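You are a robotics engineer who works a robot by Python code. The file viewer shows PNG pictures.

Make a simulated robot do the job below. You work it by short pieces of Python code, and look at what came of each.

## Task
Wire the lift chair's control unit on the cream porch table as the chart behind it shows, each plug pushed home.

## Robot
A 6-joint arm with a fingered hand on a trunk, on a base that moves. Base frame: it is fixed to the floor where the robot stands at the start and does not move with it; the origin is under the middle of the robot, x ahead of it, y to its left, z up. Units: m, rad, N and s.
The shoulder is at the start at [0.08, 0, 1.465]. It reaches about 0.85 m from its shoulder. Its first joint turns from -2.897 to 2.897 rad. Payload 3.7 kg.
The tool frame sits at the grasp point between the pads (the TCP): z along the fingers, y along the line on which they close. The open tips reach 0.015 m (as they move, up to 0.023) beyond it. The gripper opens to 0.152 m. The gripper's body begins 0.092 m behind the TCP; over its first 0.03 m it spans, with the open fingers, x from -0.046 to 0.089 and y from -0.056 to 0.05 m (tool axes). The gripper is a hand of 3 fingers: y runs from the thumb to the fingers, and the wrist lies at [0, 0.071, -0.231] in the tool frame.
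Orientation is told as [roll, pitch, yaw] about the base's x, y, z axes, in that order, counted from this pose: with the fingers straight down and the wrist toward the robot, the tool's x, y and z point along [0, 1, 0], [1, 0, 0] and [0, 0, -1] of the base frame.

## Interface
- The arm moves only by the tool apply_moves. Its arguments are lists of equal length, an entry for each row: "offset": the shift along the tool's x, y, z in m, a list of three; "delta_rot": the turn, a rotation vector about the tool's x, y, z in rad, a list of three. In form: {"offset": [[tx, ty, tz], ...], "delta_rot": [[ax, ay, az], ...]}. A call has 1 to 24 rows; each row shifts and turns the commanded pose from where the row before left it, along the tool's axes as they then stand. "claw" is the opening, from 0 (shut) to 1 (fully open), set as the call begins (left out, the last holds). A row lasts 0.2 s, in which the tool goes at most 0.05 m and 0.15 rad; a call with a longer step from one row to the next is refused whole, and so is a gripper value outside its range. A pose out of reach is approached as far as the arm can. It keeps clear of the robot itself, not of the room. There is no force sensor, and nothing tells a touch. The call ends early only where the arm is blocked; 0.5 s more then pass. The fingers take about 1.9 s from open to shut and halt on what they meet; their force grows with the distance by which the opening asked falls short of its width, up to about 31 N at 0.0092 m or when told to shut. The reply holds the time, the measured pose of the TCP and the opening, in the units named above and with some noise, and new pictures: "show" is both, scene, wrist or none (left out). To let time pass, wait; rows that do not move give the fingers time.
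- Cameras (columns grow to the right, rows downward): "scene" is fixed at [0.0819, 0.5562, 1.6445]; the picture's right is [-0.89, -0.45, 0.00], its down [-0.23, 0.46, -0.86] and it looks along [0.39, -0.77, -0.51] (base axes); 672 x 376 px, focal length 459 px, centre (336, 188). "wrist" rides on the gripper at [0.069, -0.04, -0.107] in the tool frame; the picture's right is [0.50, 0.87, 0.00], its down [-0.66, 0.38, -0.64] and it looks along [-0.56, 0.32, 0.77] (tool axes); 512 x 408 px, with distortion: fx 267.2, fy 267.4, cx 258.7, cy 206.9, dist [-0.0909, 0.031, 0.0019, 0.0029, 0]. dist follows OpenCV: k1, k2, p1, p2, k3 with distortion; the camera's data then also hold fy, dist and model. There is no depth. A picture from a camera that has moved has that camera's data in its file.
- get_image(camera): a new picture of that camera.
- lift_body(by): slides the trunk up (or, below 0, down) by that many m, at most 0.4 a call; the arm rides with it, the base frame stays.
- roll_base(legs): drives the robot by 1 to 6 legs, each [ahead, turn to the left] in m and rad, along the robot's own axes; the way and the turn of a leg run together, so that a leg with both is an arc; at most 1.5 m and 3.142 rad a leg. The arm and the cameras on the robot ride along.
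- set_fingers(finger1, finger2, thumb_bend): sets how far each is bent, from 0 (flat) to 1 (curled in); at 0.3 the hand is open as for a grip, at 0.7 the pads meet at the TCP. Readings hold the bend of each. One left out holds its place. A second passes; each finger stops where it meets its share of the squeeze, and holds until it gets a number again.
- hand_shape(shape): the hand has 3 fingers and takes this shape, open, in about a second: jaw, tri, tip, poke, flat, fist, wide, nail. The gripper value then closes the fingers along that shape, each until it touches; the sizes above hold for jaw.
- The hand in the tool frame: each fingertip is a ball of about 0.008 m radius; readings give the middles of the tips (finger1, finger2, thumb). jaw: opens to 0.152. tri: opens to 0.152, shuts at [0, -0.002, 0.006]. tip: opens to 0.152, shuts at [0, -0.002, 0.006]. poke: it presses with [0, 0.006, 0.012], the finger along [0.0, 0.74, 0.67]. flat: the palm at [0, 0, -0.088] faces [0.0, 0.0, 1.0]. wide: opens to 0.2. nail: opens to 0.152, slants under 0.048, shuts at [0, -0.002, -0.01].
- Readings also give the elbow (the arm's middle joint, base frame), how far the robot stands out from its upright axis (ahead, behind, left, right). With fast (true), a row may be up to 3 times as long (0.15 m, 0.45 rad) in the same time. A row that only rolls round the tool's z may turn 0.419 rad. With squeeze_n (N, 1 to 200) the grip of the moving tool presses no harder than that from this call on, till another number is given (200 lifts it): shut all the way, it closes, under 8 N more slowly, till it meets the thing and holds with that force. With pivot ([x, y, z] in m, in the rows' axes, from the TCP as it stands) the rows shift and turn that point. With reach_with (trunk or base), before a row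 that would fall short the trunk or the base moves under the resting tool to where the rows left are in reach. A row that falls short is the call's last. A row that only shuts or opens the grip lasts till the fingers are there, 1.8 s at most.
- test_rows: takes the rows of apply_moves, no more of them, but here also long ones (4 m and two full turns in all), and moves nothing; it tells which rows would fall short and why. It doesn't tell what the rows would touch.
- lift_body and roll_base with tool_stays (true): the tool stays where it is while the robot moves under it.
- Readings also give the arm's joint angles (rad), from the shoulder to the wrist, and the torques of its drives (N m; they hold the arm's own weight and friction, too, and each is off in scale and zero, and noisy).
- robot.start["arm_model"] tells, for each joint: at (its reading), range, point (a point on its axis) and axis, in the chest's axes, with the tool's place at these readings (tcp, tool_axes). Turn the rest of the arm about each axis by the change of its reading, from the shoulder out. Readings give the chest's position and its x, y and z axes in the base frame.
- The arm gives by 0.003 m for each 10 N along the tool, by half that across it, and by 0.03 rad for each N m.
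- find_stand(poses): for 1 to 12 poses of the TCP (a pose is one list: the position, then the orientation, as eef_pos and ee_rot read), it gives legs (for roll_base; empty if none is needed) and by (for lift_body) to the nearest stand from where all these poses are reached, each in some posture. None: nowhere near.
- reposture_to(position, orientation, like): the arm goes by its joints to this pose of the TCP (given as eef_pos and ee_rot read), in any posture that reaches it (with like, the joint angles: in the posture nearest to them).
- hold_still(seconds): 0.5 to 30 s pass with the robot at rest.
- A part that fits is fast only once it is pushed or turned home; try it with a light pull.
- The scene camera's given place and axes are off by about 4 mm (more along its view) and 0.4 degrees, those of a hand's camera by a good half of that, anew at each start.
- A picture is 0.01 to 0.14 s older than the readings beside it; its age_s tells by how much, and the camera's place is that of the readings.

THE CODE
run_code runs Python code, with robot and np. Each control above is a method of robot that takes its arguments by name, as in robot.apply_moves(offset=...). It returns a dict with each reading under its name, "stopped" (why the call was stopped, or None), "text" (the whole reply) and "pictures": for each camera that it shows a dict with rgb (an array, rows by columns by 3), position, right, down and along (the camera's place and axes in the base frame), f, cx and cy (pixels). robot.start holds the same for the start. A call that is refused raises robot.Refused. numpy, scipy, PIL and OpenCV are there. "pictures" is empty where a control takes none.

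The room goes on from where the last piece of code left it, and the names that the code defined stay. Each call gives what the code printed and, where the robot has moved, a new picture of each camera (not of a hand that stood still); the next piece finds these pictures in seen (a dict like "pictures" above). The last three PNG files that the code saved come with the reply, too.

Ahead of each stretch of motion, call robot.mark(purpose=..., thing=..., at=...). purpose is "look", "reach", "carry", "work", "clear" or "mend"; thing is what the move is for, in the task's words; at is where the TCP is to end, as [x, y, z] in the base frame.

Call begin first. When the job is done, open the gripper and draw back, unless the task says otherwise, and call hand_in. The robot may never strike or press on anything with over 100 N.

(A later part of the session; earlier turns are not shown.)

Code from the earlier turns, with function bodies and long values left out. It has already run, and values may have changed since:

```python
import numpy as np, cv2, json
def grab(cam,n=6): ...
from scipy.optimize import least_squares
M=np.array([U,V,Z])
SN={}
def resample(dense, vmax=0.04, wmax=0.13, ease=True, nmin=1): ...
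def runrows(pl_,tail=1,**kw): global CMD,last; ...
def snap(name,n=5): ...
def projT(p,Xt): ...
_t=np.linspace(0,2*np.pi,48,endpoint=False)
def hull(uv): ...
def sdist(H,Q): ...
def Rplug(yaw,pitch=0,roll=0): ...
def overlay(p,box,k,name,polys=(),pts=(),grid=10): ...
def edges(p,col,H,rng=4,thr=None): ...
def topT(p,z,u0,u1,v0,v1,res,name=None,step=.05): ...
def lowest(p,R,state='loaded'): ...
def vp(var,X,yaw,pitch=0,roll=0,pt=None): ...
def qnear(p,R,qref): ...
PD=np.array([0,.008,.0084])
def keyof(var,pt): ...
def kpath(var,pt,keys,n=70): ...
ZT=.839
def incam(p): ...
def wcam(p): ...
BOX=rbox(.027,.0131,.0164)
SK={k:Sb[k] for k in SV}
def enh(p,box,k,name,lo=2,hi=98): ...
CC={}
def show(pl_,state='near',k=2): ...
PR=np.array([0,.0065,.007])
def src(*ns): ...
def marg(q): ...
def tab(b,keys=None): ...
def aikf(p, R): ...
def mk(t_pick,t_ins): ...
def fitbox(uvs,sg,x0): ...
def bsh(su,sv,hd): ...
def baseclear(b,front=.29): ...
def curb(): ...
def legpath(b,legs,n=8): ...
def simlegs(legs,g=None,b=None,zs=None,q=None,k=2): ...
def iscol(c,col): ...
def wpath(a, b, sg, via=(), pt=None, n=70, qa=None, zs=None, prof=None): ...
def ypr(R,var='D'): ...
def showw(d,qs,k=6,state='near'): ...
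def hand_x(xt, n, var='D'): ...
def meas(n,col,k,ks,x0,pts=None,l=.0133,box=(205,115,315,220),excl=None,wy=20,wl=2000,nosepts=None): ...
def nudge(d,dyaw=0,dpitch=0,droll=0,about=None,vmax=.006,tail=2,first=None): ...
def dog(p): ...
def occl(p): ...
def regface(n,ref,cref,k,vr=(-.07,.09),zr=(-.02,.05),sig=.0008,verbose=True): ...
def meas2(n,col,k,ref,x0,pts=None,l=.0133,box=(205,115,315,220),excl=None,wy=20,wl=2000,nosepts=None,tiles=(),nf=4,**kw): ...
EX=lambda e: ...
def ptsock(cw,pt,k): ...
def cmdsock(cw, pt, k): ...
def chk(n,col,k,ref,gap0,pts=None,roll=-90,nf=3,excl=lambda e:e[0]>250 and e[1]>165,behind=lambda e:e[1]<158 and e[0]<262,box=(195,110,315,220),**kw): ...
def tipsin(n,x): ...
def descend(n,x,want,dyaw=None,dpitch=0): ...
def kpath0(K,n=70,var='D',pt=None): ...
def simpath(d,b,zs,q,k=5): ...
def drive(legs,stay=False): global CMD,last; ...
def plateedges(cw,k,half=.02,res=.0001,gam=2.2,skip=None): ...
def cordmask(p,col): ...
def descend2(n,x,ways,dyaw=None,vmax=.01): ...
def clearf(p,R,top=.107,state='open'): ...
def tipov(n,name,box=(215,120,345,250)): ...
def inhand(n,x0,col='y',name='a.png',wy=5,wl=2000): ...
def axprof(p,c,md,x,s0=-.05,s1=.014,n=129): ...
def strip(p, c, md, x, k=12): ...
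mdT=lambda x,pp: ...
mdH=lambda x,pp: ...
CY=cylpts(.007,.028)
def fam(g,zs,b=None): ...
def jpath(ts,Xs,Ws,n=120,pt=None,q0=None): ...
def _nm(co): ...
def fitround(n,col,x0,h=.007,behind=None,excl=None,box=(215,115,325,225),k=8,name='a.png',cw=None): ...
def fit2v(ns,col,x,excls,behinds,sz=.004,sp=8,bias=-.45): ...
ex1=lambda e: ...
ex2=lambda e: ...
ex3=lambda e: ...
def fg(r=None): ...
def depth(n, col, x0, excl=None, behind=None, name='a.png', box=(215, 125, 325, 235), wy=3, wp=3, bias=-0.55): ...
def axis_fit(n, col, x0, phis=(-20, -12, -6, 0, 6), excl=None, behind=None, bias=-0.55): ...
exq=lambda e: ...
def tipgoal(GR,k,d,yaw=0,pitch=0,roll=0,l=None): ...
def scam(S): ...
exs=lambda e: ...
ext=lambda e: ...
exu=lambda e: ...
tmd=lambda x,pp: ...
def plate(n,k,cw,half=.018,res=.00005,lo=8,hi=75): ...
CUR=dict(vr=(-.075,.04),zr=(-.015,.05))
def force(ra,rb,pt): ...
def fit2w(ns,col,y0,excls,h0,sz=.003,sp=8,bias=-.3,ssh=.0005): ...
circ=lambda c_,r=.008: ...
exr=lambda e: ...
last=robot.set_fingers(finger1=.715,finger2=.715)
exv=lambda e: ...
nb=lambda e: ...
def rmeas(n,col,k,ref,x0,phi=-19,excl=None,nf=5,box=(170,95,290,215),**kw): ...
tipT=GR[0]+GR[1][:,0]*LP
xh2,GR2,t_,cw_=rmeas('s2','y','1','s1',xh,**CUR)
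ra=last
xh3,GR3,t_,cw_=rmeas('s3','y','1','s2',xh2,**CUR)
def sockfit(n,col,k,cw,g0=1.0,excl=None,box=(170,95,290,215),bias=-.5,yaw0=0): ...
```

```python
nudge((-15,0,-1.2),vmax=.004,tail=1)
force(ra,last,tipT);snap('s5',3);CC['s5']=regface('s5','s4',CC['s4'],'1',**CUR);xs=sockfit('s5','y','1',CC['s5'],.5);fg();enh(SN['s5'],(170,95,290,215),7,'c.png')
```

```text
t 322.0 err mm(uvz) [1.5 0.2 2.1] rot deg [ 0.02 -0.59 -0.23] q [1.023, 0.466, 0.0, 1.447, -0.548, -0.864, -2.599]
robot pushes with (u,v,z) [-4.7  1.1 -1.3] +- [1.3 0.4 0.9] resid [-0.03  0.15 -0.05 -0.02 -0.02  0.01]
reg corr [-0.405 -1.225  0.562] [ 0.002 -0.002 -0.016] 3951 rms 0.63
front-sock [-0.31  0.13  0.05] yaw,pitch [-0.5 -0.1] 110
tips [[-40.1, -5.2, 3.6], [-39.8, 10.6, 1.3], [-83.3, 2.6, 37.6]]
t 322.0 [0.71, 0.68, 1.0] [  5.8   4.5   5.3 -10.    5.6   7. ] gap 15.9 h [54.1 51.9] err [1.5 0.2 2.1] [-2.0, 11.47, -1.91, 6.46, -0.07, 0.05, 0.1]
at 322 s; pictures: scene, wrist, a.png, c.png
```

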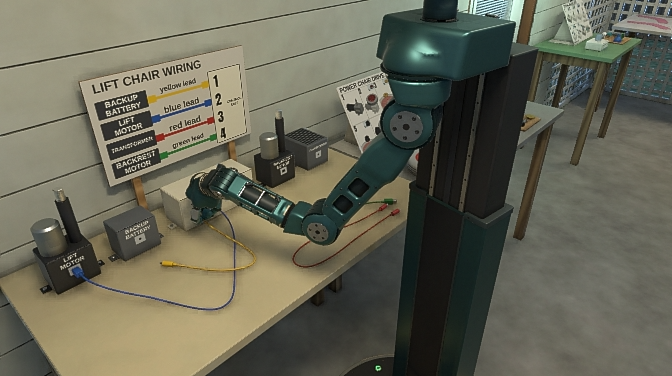

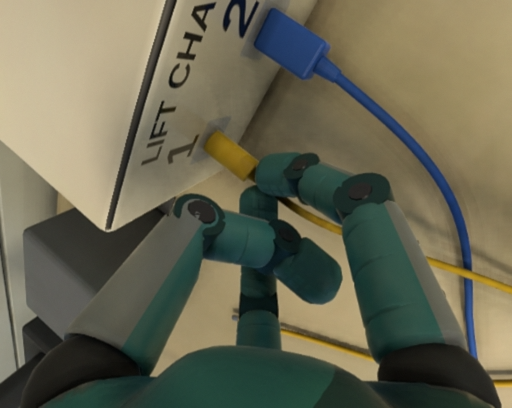

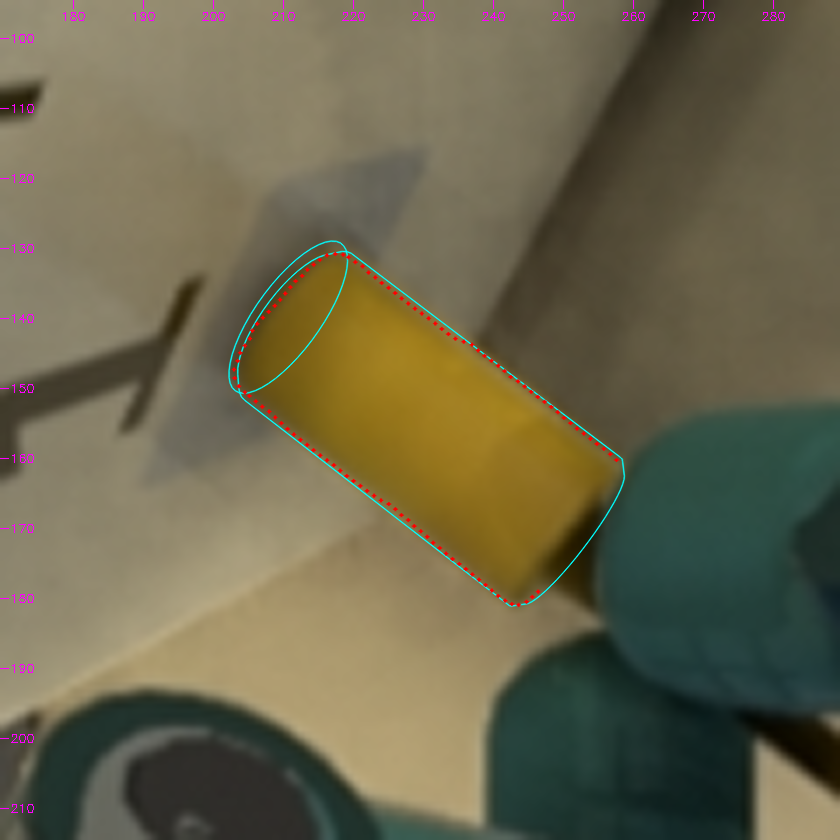

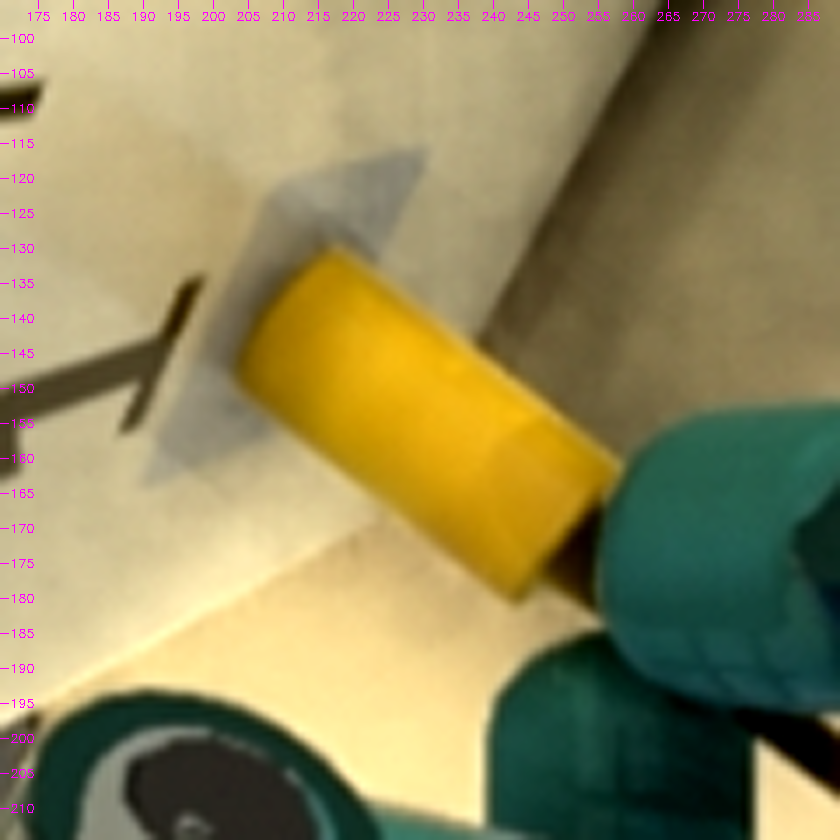

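```python
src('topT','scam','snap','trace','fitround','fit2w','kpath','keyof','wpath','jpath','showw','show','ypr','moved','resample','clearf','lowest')
print(np.ptp(BOX,axis=0),BOX.min(0),BOX.max(0))
```

```text
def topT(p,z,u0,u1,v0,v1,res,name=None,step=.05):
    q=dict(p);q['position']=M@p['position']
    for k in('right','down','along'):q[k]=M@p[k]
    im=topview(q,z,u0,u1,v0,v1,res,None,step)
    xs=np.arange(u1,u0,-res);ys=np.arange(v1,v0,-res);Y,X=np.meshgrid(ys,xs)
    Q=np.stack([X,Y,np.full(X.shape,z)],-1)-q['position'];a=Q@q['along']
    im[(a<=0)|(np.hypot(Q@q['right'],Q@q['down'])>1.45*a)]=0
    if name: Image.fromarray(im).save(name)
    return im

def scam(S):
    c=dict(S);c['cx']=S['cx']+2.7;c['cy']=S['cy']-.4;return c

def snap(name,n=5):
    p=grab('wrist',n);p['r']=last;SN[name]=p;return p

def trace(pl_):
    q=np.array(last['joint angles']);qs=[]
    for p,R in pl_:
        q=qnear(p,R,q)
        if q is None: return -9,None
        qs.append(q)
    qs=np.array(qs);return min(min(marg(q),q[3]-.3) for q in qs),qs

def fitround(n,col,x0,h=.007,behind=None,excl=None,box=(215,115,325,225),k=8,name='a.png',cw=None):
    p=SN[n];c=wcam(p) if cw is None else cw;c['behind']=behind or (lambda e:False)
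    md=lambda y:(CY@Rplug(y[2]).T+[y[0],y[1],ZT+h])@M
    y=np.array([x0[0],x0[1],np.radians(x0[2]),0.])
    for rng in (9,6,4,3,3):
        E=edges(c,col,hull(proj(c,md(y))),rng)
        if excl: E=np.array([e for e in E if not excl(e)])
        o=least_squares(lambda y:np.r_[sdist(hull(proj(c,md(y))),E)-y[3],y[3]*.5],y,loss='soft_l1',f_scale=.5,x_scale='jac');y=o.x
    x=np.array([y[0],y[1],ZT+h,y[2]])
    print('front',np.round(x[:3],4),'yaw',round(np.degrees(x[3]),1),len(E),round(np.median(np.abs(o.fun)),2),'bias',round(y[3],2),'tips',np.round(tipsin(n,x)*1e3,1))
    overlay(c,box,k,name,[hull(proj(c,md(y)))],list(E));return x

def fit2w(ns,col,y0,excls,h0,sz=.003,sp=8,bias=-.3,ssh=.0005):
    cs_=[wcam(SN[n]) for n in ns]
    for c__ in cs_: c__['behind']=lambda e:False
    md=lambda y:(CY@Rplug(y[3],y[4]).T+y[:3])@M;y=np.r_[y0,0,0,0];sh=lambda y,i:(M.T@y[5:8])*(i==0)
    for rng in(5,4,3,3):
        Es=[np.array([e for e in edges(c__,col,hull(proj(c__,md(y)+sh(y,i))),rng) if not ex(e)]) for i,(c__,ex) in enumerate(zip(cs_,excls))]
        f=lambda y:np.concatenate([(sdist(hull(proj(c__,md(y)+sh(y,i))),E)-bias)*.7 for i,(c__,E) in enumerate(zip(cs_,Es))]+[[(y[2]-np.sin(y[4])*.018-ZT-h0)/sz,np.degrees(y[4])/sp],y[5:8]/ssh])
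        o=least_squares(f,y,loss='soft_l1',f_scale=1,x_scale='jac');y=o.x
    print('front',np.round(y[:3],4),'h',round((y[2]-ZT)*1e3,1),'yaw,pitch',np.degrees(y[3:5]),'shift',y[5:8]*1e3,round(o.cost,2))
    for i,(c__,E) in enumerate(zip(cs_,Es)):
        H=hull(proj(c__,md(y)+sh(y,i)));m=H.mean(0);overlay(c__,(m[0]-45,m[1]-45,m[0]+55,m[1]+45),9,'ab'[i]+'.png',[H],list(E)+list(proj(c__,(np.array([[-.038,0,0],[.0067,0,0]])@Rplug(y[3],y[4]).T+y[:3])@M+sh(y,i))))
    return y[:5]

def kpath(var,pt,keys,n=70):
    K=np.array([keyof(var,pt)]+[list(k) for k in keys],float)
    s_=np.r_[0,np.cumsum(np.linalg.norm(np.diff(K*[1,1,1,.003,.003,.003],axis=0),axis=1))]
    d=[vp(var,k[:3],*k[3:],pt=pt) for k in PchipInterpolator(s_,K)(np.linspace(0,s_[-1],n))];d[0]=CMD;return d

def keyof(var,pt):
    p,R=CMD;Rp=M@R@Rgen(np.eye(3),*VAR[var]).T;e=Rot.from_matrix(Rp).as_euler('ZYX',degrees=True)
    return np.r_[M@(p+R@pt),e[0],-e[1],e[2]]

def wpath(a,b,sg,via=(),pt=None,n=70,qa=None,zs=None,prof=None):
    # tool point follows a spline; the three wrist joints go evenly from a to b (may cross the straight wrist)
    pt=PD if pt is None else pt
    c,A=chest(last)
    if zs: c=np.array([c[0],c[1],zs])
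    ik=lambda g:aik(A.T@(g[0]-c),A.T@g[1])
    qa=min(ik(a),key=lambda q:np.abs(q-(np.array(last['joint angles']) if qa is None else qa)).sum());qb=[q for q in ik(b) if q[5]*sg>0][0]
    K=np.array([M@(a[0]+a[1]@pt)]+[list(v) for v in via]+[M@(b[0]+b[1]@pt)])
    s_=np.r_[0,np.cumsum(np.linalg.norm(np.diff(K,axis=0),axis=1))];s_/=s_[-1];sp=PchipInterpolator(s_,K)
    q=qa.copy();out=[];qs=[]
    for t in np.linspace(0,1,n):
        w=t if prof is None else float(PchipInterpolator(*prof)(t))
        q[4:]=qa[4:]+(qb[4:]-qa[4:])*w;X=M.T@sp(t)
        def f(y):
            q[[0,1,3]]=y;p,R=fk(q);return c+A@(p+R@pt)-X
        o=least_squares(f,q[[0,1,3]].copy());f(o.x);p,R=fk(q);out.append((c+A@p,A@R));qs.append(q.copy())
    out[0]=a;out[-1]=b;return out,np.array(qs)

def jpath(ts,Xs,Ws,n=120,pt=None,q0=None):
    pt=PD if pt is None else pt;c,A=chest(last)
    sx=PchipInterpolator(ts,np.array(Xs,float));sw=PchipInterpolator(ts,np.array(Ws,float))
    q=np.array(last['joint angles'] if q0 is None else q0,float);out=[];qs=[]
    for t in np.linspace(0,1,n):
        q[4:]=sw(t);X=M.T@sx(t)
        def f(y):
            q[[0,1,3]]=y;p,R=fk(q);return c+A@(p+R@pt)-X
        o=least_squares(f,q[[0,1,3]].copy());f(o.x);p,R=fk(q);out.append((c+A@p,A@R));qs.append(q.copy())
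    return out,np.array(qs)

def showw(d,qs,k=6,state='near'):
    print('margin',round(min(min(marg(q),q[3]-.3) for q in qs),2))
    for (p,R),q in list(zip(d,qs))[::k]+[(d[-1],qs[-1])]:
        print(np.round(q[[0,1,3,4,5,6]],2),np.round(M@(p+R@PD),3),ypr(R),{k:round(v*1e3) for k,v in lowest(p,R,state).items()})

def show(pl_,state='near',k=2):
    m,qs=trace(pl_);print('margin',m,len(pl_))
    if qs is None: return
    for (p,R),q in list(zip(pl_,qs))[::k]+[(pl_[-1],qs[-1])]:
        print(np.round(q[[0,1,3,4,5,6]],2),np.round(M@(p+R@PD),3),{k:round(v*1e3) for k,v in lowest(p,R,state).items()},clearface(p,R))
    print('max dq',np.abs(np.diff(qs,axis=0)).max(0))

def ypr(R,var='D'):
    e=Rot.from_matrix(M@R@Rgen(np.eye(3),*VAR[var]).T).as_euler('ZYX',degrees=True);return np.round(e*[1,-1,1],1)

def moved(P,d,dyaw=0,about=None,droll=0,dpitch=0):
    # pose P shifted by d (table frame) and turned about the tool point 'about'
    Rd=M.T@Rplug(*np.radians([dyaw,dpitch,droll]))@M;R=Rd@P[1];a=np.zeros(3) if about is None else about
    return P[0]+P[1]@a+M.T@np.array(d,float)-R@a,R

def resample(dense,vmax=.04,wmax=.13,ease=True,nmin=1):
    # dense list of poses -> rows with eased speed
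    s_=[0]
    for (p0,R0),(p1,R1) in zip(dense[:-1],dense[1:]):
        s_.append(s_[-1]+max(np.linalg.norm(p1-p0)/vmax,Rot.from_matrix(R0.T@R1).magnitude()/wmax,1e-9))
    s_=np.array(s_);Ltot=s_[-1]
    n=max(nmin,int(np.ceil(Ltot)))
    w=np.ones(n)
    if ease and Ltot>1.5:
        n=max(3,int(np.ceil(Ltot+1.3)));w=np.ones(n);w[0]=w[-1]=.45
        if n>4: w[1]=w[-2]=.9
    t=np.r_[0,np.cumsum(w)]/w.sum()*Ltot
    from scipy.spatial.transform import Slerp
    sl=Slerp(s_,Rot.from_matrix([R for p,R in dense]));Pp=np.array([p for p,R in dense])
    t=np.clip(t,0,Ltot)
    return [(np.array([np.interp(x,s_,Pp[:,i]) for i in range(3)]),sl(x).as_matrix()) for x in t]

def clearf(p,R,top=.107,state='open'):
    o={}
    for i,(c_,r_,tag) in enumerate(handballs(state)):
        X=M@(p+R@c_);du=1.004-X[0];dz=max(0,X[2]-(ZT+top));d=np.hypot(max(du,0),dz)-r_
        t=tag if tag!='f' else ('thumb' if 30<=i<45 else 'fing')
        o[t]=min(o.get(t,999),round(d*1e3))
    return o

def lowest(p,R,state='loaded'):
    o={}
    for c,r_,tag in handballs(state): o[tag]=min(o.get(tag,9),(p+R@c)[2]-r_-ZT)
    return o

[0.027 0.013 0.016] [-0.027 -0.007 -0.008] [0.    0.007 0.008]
at 322 s; pictures: none, as the robot has not moved
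```

```python
S=grab('scene',6)
im=topT(scam(S),ZT+.004,.55,1.05,-.15,.45,.0006,'a.png')
im=topT(wcam(SN['s5']),ZT+.004,.7,1.05,-.1,.3,.0005,'b.png')
print(keyof('D',PD))
```

```text
[  0.961   0.011   0.887  -1.95  -11.828  -1.086]
at 322 s; pictures: a.png, b.png
```

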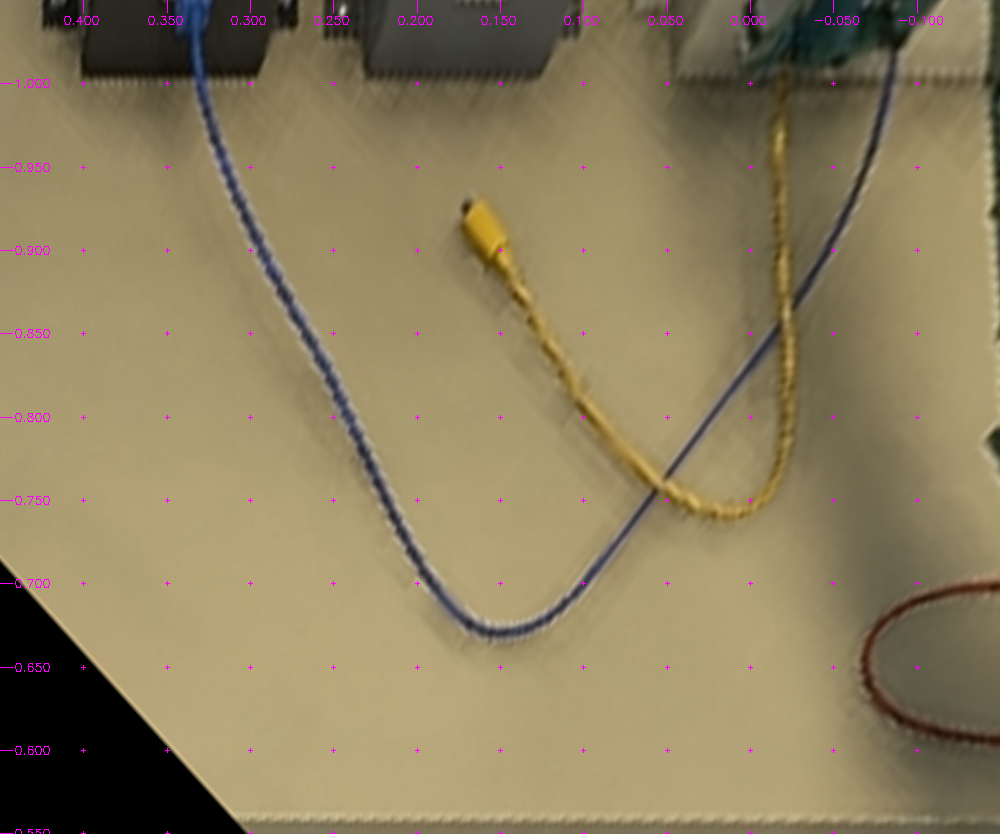

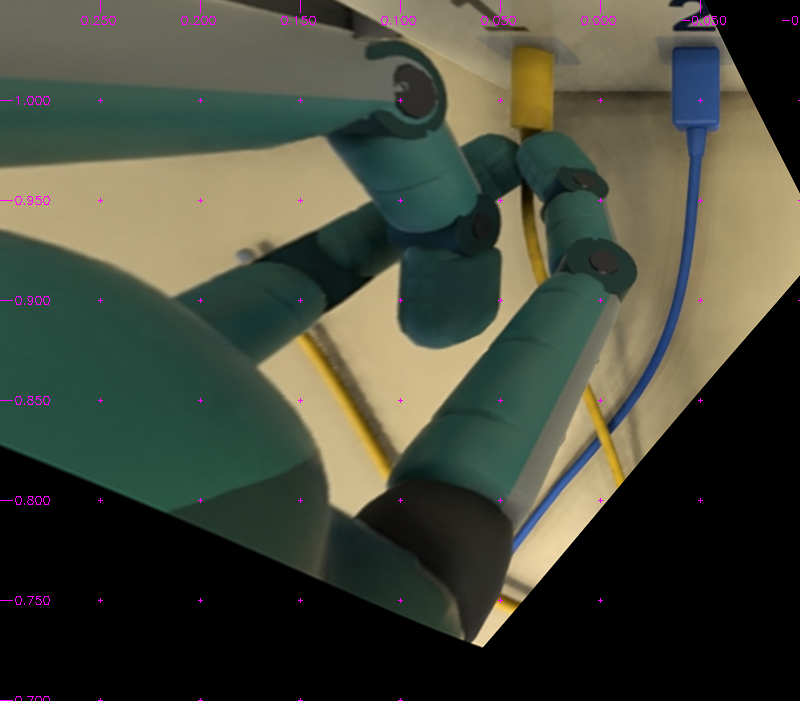

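```python
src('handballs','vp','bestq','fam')
tp=np.array([0,.0057,.0068]);print('PD',PD,'PR',PR)
for pit in(6,3,0,-3,-6,-9,-12,-15):
    g=vp('D',(.9,.16,ZT+.011),27,pit,0,pt=tp);print(pit,{k:round(v*1e3,1) for k,v in lowest(*g,'near').items()})
q_=np.array(last['joint angles'])
for X,ys in(((.898,.16),(20,24,27,30)),((.80,.243),(30,35,38,41,44))):
  for y_ in ys:
    for pit in(3,-6):
        g=vp('D',(*X,ZT+.011),y_,pit,0,pt=tp);q=qnear(*g,q_);print(X,y_,pit,None if q is None else (np.round(q,2),round(marg(q),2)))
```

```text
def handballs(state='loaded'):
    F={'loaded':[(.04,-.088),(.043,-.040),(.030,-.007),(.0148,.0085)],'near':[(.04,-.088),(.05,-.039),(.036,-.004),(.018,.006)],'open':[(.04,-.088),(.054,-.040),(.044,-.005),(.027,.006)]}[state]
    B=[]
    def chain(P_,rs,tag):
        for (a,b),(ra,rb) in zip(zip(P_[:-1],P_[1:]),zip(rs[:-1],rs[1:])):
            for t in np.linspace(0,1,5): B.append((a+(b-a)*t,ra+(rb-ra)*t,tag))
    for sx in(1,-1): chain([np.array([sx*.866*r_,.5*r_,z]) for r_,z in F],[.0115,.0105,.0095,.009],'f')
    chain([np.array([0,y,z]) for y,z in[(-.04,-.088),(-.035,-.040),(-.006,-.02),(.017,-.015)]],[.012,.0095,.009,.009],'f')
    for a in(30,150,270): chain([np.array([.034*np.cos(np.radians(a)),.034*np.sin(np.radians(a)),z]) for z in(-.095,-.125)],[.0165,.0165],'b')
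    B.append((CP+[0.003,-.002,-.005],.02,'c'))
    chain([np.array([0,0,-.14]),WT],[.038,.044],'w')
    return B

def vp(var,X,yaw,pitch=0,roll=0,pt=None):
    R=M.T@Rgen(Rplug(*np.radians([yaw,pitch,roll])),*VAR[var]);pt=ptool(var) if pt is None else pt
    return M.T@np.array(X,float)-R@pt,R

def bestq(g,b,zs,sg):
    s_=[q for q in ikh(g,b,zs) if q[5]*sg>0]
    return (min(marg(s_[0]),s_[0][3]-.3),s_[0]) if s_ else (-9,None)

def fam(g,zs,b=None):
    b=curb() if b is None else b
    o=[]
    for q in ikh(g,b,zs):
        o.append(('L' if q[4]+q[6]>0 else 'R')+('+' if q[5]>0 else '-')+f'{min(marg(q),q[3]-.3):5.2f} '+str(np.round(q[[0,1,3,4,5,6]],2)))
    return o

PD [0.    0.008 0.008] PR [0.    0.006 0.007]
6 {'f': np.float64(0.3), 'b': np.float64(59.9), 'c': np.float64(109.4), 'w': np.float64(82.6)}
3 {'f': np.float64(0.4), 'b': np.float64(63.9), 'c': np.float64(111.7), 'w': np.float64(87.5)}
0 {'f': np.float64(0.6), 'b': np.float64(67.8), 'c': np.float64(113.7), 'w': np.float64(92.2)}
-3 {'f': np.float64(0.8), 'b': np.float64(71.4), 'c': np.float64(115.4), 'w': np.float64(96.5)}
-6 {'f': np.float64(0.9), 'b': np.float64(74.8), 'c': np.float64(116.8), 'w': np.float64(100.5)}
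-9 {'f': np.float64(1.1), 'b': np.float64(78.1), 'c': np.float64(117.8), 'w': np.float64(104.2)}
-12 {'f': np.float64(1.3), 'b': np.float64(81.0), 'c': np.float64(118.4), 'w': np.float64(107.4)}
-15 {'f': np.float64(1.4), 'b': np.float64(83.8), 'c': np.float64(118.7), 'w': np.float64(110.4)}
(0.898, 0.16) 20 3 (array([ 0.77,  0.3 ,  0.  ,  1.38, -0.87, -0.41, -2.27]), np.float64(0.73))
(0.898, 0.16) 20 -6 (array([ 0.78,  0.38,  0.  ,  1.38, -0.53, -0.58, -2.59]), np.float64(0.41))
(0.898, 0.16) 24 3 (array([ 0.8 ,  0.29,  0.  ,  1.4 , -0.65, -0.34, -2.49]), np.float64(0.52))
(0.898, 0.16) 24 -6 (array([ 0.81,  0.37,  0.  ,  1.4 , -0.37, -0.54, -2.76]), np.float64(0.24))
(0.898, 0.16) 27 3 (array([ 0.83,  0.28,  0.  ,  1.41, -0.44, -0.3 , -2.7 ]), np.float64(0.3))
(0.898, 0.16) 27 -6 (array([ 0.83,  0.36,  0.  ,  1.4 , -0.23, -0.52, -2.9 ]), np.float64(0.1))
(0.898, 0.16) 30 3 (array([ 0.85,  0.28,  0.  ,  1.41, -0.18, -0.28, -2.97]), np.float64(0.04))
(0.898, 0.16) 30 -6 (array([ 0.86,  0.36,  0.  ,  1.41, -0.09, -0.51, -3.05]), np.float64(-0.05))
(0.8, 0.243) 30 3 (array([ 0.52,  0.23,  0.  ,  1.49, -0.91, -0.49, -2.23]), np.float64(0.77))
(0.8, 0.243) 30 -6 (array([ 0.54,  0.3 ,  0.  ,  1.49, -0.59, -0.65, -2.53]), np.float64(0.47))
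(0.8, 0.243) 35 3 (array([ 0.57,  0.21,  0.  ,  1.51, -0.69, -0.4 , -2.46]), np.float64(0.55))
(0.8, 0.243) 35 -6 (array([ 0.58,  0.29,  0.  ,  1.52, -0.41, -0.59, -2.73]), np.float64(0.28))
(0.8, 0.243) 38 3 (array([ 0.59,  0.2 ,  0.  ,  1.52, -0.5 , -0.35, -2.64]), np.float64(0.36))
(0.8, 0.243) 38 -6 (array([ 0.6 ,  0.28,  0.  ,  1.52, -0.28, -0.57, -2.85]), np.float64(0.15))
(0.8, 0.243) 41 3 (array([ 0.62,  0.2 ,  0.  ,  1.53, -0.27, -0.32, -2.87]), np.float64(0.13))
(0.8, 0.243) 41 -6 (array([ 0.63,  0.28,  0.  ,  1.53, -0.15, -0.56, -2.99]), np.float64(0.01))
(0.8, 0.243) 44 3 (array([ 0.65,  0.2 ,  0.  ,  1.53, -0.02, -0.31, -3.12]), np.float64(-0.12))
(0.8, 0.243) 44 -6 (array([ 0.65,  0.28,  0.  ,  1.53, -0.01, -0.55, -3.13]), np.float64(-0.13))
at 322 s; pictures: none, as the robot has not moved
```

```python
robot.mark(purpose='clear',thing='yellow plug in socket 1',at=(M.T@np.array([.94,.02,.915])).tolist())
last=robot.set_fingers(finger1=.63,finger2=.63);fg()
d=kpath('D',PD,[(.952,.012,.905,-1,-10,0),(.935,.035,.918,4,-6,0),(.905,.11,.905,18,0,0),(.897,.153,.880,26,3,0),(.898,.160,.869,27,3,0)])
pl=resample(d,.03,.12);show(pl,k=2)
print([clearf(*p_,state='near') for p_ in pl[:5]])
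```

```text
t 323.0 [0.63, 0.63, 1.0] [ 18.3  10.7   5.3 -18.7  11.2   5.5] gap 37.0 h [50.5 49.4] err [-0.8  1.   1. ] [-0.52, 13.72, -1.92, 7.06, -0.65, 0.69, -0.01]
margin 0.19462617640894297 10
[ 1.03  0.47  1.44 -0.54 -0.87 -2.61] [0.961 0.011 0.887] {'f': 40, 'b': 119, 'c': 159, 'w': 146} {'fing': 9, 'thumb': 9, 'b': 9, 'c': 9, 'w': 9}
[ 1.    0.4   1.62 -0.5  -0.89 -2.66] [0.944 0.02  0.913] {'f': 67, 'b': 143, 'c': 183, 'w': 169} {'fing': 9, 'thumb': 9, 'b': 9, 'c': 9, 'w': 9}
[ 0.93  0.32  1.69 -0.46 -0.78 -2.71] [0.921 0.064 0.915] {'f': 69, 'b': 140, 'c': 183, 'w': 165} {'fing': 9, 'thumb': 9, 'b': 9, 'c': 9, 'w': 9}
[ 0.87  0.28  1.66 -0.4  -0.63 -2.76] [0.904 0.113 0.904] {'f': 57, 'b': 124, 'c': 171, 'w': 149} {'fing': 9, 'thumb': 9, 'b': 9, 'c': 9, 'w': 9}
[ 0.83  0.28  1.53 -0.34 -0.42 -2.81] [0.897 0.154 0.879] {'f': 32, 'b': 96, 'c': 143, 'w': 119} {'fing': 9, 'thumb': 9, 'b': 9, 'c': 9, 'w': 9}
[ 0.83  0.29  1.48 -0.35 -0.38 -2.8 ] [0.898 0.16  0.869] {'f': 22, 'b': 86, 'c': 133, 'w': 109} {'fing': 9, 'thumb': 9, 'b': 9, 'c': 9, 'w': 9}
max dq [0.038 0.05  0.    0.114 0.037 0.109 0.039]
[{'fing': 35, 'thumb': 16, 'b': 56, 'c': 69, 'w': 89}, {'fing': 40, 'thumb': 25, 'b': 68, 'c': 81, 'w': 101}, {'fing': 53, 'thumb': 46, 'b': 92, 'c': 102, 'w': 124}, {'fing': 64, 'thumb': 62, 'b': 107, 'c': 113, 'w': 139}, {'fing': 74, 'thumb': 73, 'b': 116, 'c': 118, 'w': 149}]
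at 323 s; pictures: scene, wrist
```

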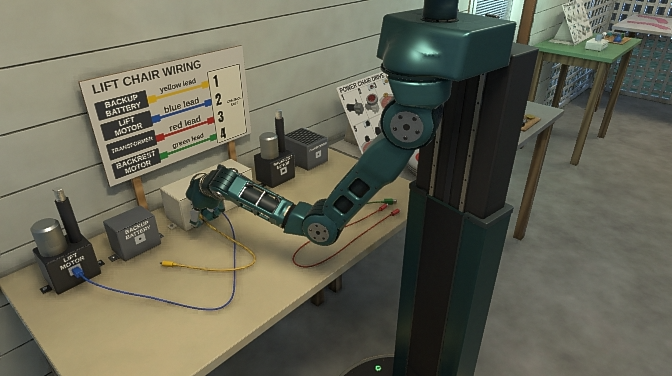

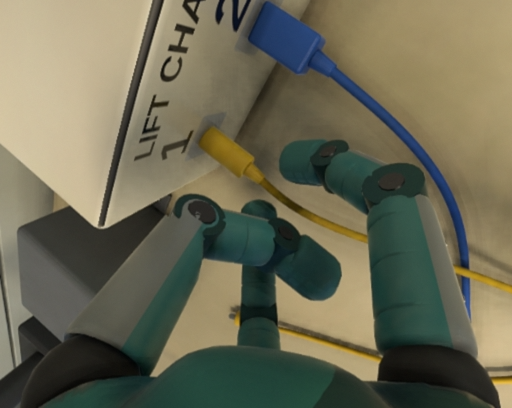

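```python
runrows(pl[:4],tail=0,squeeze_n=8) if False else None
robot.mark(purpose='reach',thing='free yellow plug',at=pl[-1][0].tolist())
runrows(pl,tail=1,squeeze_n=8);fg()
snap('u0',5)
xy=fitround('u0','y',(.917,.171,30),box=(200,100,330,230),k=7)
enh(SN['u0'],(200,100,330,230),7,'c.png')
```

```text
t 325.2 err mm(uvz) [-1.  -1.8  0.7] rot deg [-0.17 -0.24 -0.13] q [0.824, 0.283, 0.0, 1.489, -0.363, -0.38, -2.786]
t 325.2 [0.63, 0.63, 1.0] [ 18.3  10.7   5.3 -18.7  11.2   5.5] gap 37.0 h [31.4 30.7] err [-1.  -1.8  0.7] [-0.55, 11.4, -1.96, 7.6, -0.32, 0.96, -0.03]
front [0.918 0.17  0.846] yaw 33.7 64 0.09 bias 0.03 tips [-28.   3.  24.]
at 325 s; pictures: scene, wrist, a.png, c.png
```

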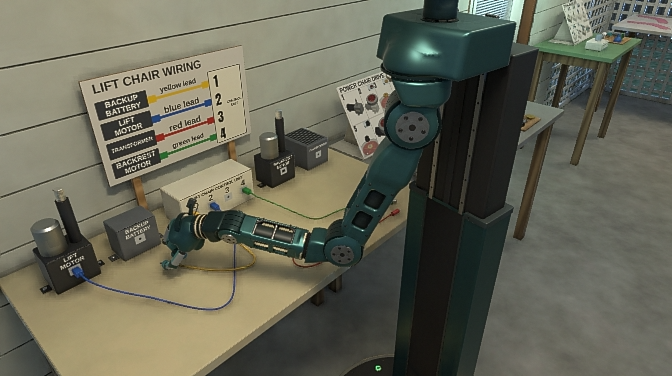

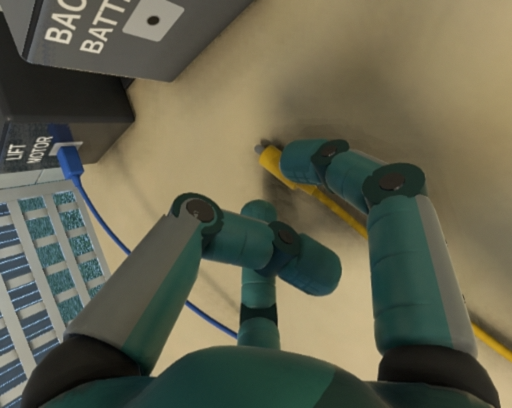

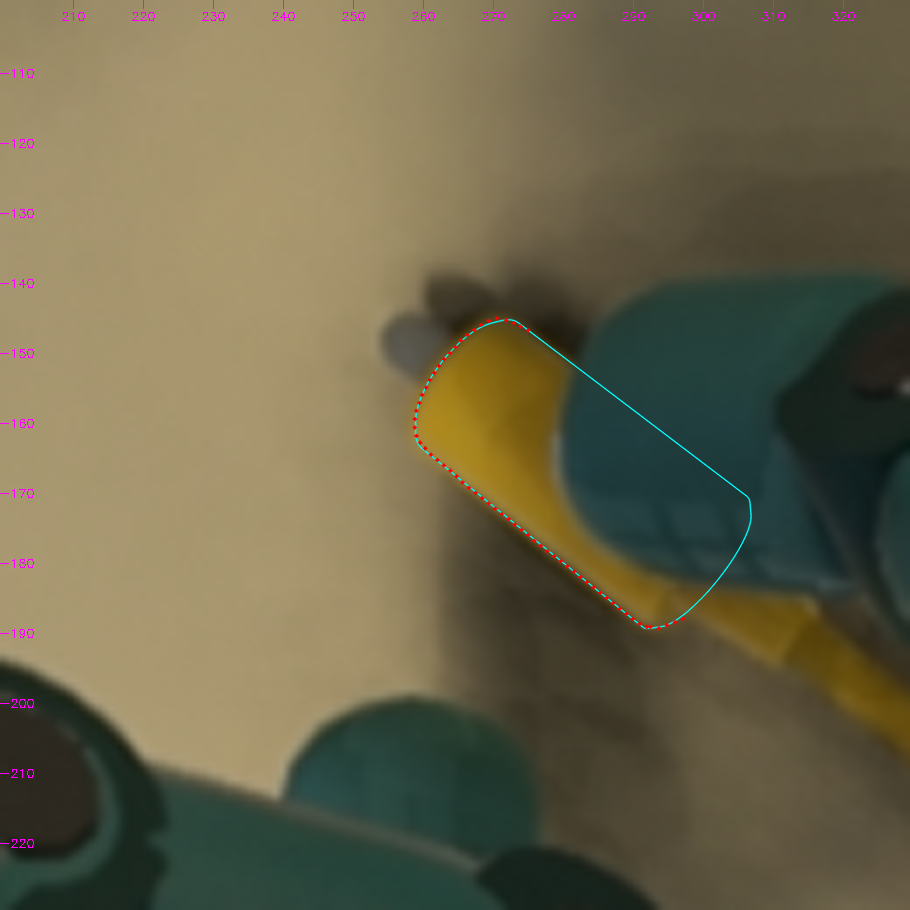

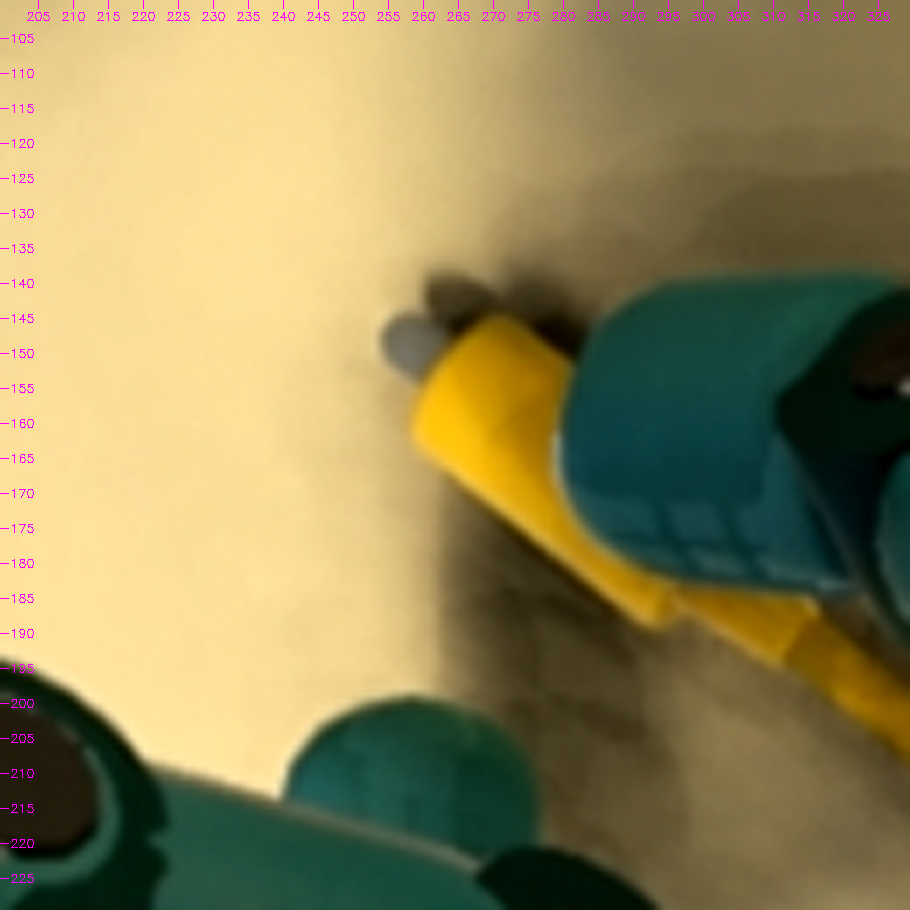

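```python
ra=last
descend('u0',xy,(-21.5,0,4.0),dyaw=1.5);fg();force(ra,last,PR)
snap('u1',5)
xy=fitround('u1','y',(xy[0],xy[1],np.degrees(xy[3])),box=(200,110,330,240),k=7)
```

```text
move [  7.06    1.049 -19.951] err now [-1.016 -1.794  0.712]
t 326.4 err mm(uvz) [-0.4 -1.3  0.5] rot deg [-0.18 -0.12 -0.33] q [0.846, 0.297, 0.0, 1.393, -0.312, -0.288, -2.831]
t 326.4 [0.63, 0.63, 1.0] [ 18.3  10.7   5.3 -17.8  11.2   5.8] gap 36.1 h [11.5 10.7] err [-0.4 -1.3  0.5] [-0.39, 11.13, -1.88, 7.35, -0.37, 0.73, 0.0]
robot pushes with (u,v,z) [-0.4 -0.3 -0.5] +- [1.7 1.  1.2] resid [ 0.13  0.25  0.04 -0.05 -0.06  0.04]
front [0.918 0.17  0.846] yaw 33.0 52 0.17 bias 0.07 tips [-22.   -1.3   4.2]
at 326 s; pictures: scene, wrist, a.png
```

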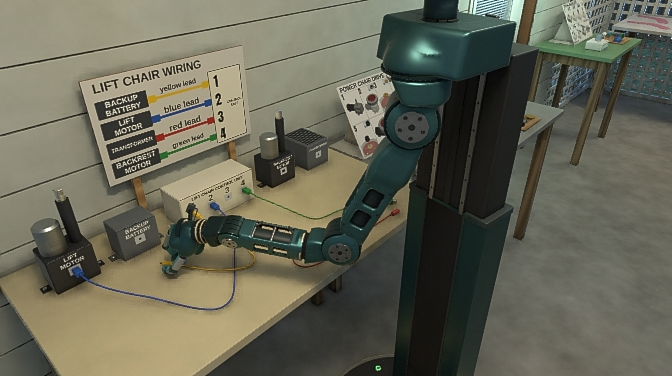

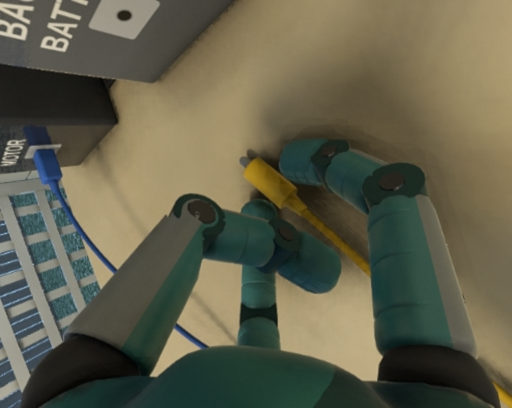

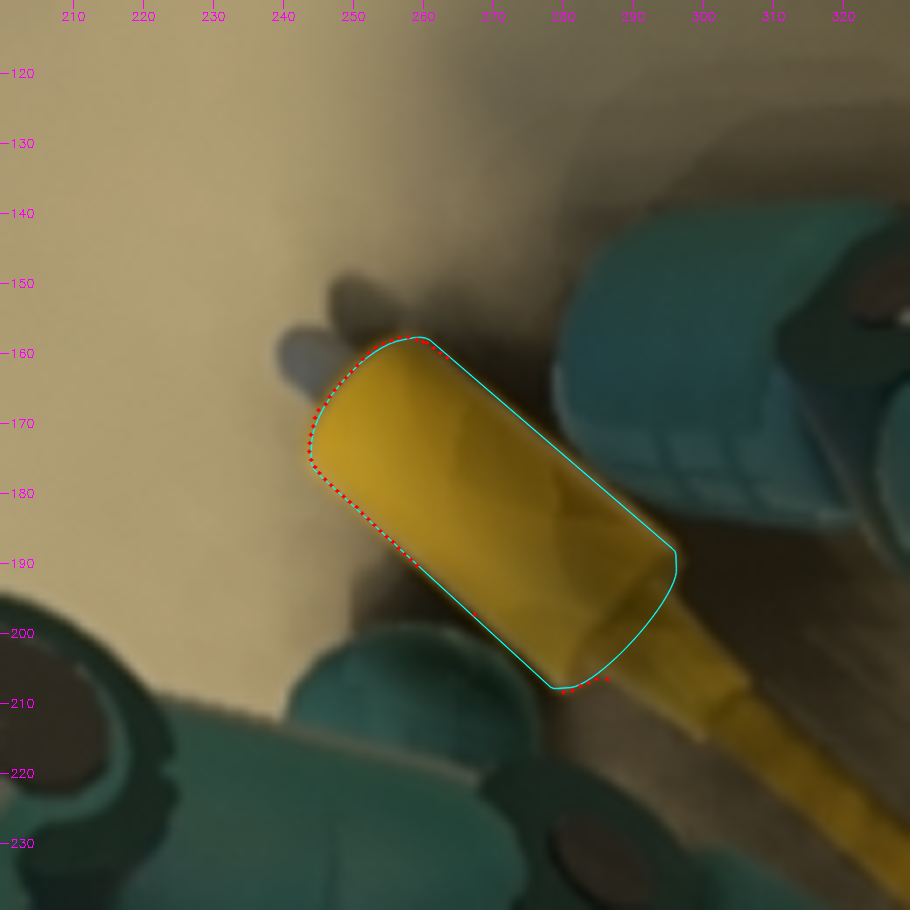

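```python
tp=np.array(last['fingertips'])[:2].mean(0)
nudge((-.4,.8,-.7),droll=1.0,about=tp,tail=1);fg()
last=robot.set_fingers(finger1=.70,finger2=.70);fg();force(ra,last,PR)
snap('u2',5)
xy2=fitround('u2','y',(xy[0],xy[1],np.degrees(xy[3])),box=(200,110,330,240),k=7)
```

```text
t 327.2 err mm(uvz) [-0.6 -1.2  0.7] rot deg [ 0.07 -0.17  0.38] q [0.853, 0.295, 0.0, 1.389, -0.26, -0.269, -2.866]
t 327.2 [0.64, 0.63, 1.0] [ 18.3   9.4   5.7 -19.   11.2   6.1] gap 37.3 h [11.2 10.3] err [-0.6 -1.2  0.7] [-1.02, 9.77, -1.89, 6.01, -0.21, 0.37, 0.11]
t 328.5 [0.65, 0.66, 1.0] [ 15.2   7.5   7.  -13.2   7.1   8.6] gap 28.4 h [11.6 11.1] err [-1.8 -1.6  0.7] [-0.73, 10.2, -1.91, 6.34, -0.24, 0.49, 0.03]
robot pushes with (u,v,z) [ 0.8  0.9 -3.1] +- [1.7 1.  1.2] resid [ 0.06  0.13  0.02 -0.02 -0.03  0.02]
front [0.918 0.17  0.846] yaw 32.3 47 0.13 bias 0.19 tips [-19.2  -1.3   4.1]
at 329 s; pictures: scene, wrist, a.png
```

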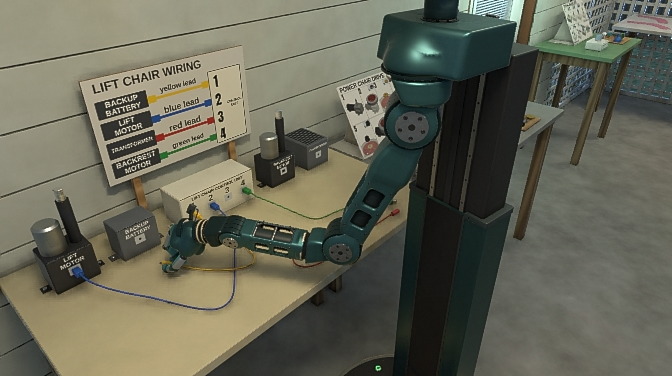

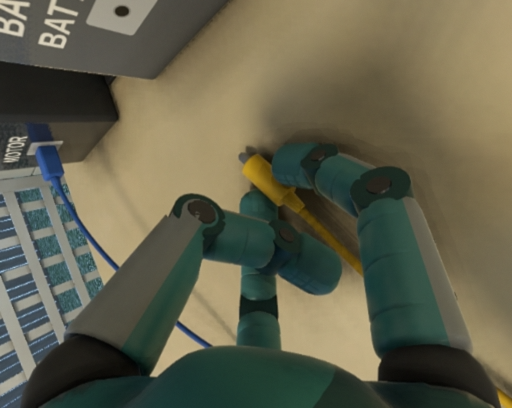

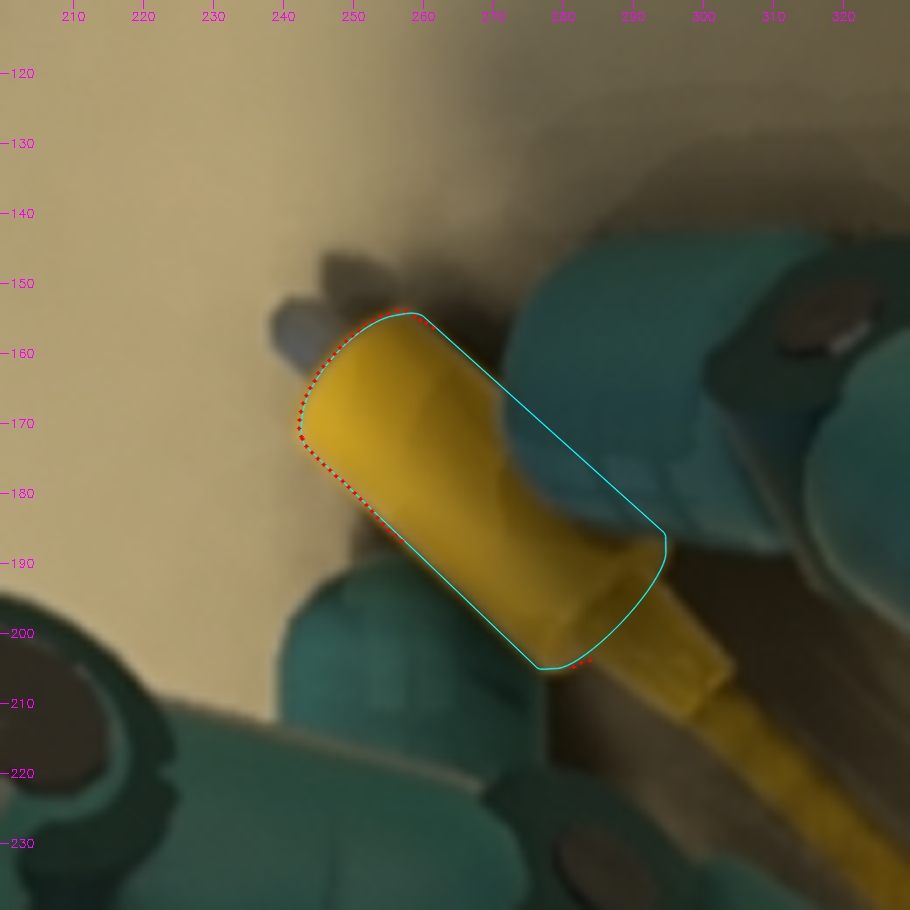

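```python
k0=keyof('D',PD);print(k0)
d=kpath('D',PD,[(k0[0]-.004,k0[1]+.004,.866,29,2,1),(.865,.215,.880,31,0,0),(.825,.248,.880,33,-2,0),(.785,.236,.868,35,-4,0)])
pl=resample(d,.018,.1);show(pl,k=3)
robot.mark(purpose='carry',thing='yellow plug, onto the blue cord as a prop for a firmer grip',at=pl[-1][0].tolist())
runrows(pl,tail=1);fg();snap('u3',5)
enh(SN['u3'],(180,100,380,300),5,'c.png')
im=topT(wcam(SN['u3']),ZT+.002,.7,.9,.14,.34,.00025,'b.png',step=.01)
```

```text
[ 0.904  0.161  0.849 28.45   3.477  0.88 ]
margin 0.07253255381654267 13
[ 0.85  0.3   1.38 -0.28 -0.27 -2.84] [0.904 0.161 0.849] {'f': 2, 'b': 64, 'c': 112, 'w': 88} {'fing': 9, 'thumb': 9, 'b': 9, 'c': 9, 'w': 9}
[ 0.8   0.32  1.48 -0.24 -0.43 -2.89] [0.889 0.181 0.874] {'f': 27, 'b': 93, 'c': 139, 'w': 118} {'fing': 9, 'thumb': 9, 'b': 9, 'c': 9, 'w': 9}
[ 0.69  0.34  1.49 -0.39 -0.51 -2.76] [0.86  0.221 0.88 ] {'f': 33, 'b': 101, 'c': 147, 'w': 125} {'fing': 9, 'thumb': 9, 'b': 9, 'c': 9, 'w': 9}
[ 0.59  0.32  1.54 -0.45 -0.59 -2.7 ] [0.82  0.248 0.88 ] {'f': 33, 'b': 103, 'c': 147, 'w': 128} {'fing': 9, 'thumb': 9, 'b': 9, 'c': 9, 'w': 9}
[ 0.56  0.23  1.65 -0.42 -0.64 -2.73] [0.785 0.236 0.868] {'f': 21, 'b': 93, 'c': 137, 'w': 119} {'fing': 9, 'thumb': 9, 'b': 9, 'c': 9, 'w': 9}
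[ 0.56  0.23  1.65 -0.42 -0.64 -2.73] [0.785 0.236 0.868] {'f': 21, 'b': 93, 'c': 137, 'w': 119} {'fing': 9, 'thumb': 9, 'b': 9, 'c': 9, 'w': 9}
max dq [0.038 0.035 0.    0.051 0.057 0.078 0.05 ]
t 331.4 err mm(uvz) [-1.6 -1.1  1.4] rot deg [ 0.27 -0.06 -0.04] q [0.559, 0.229, 0.0, 1.662, -0.417, -0.646, -2.728]
t 331.4 [0.65, 0.66, 1.0] [ 15.3   8.    8.2 -13.    7.    8.2] gap 28.3 h [30.5 31.1] err [-1.6 -1.1  1.4] [-0.62, 10.88, -1.91, 7.2, -0.48, 0.75, -0.01]
at 331 s; pictures: scene, wrist, c.png, b.png
```

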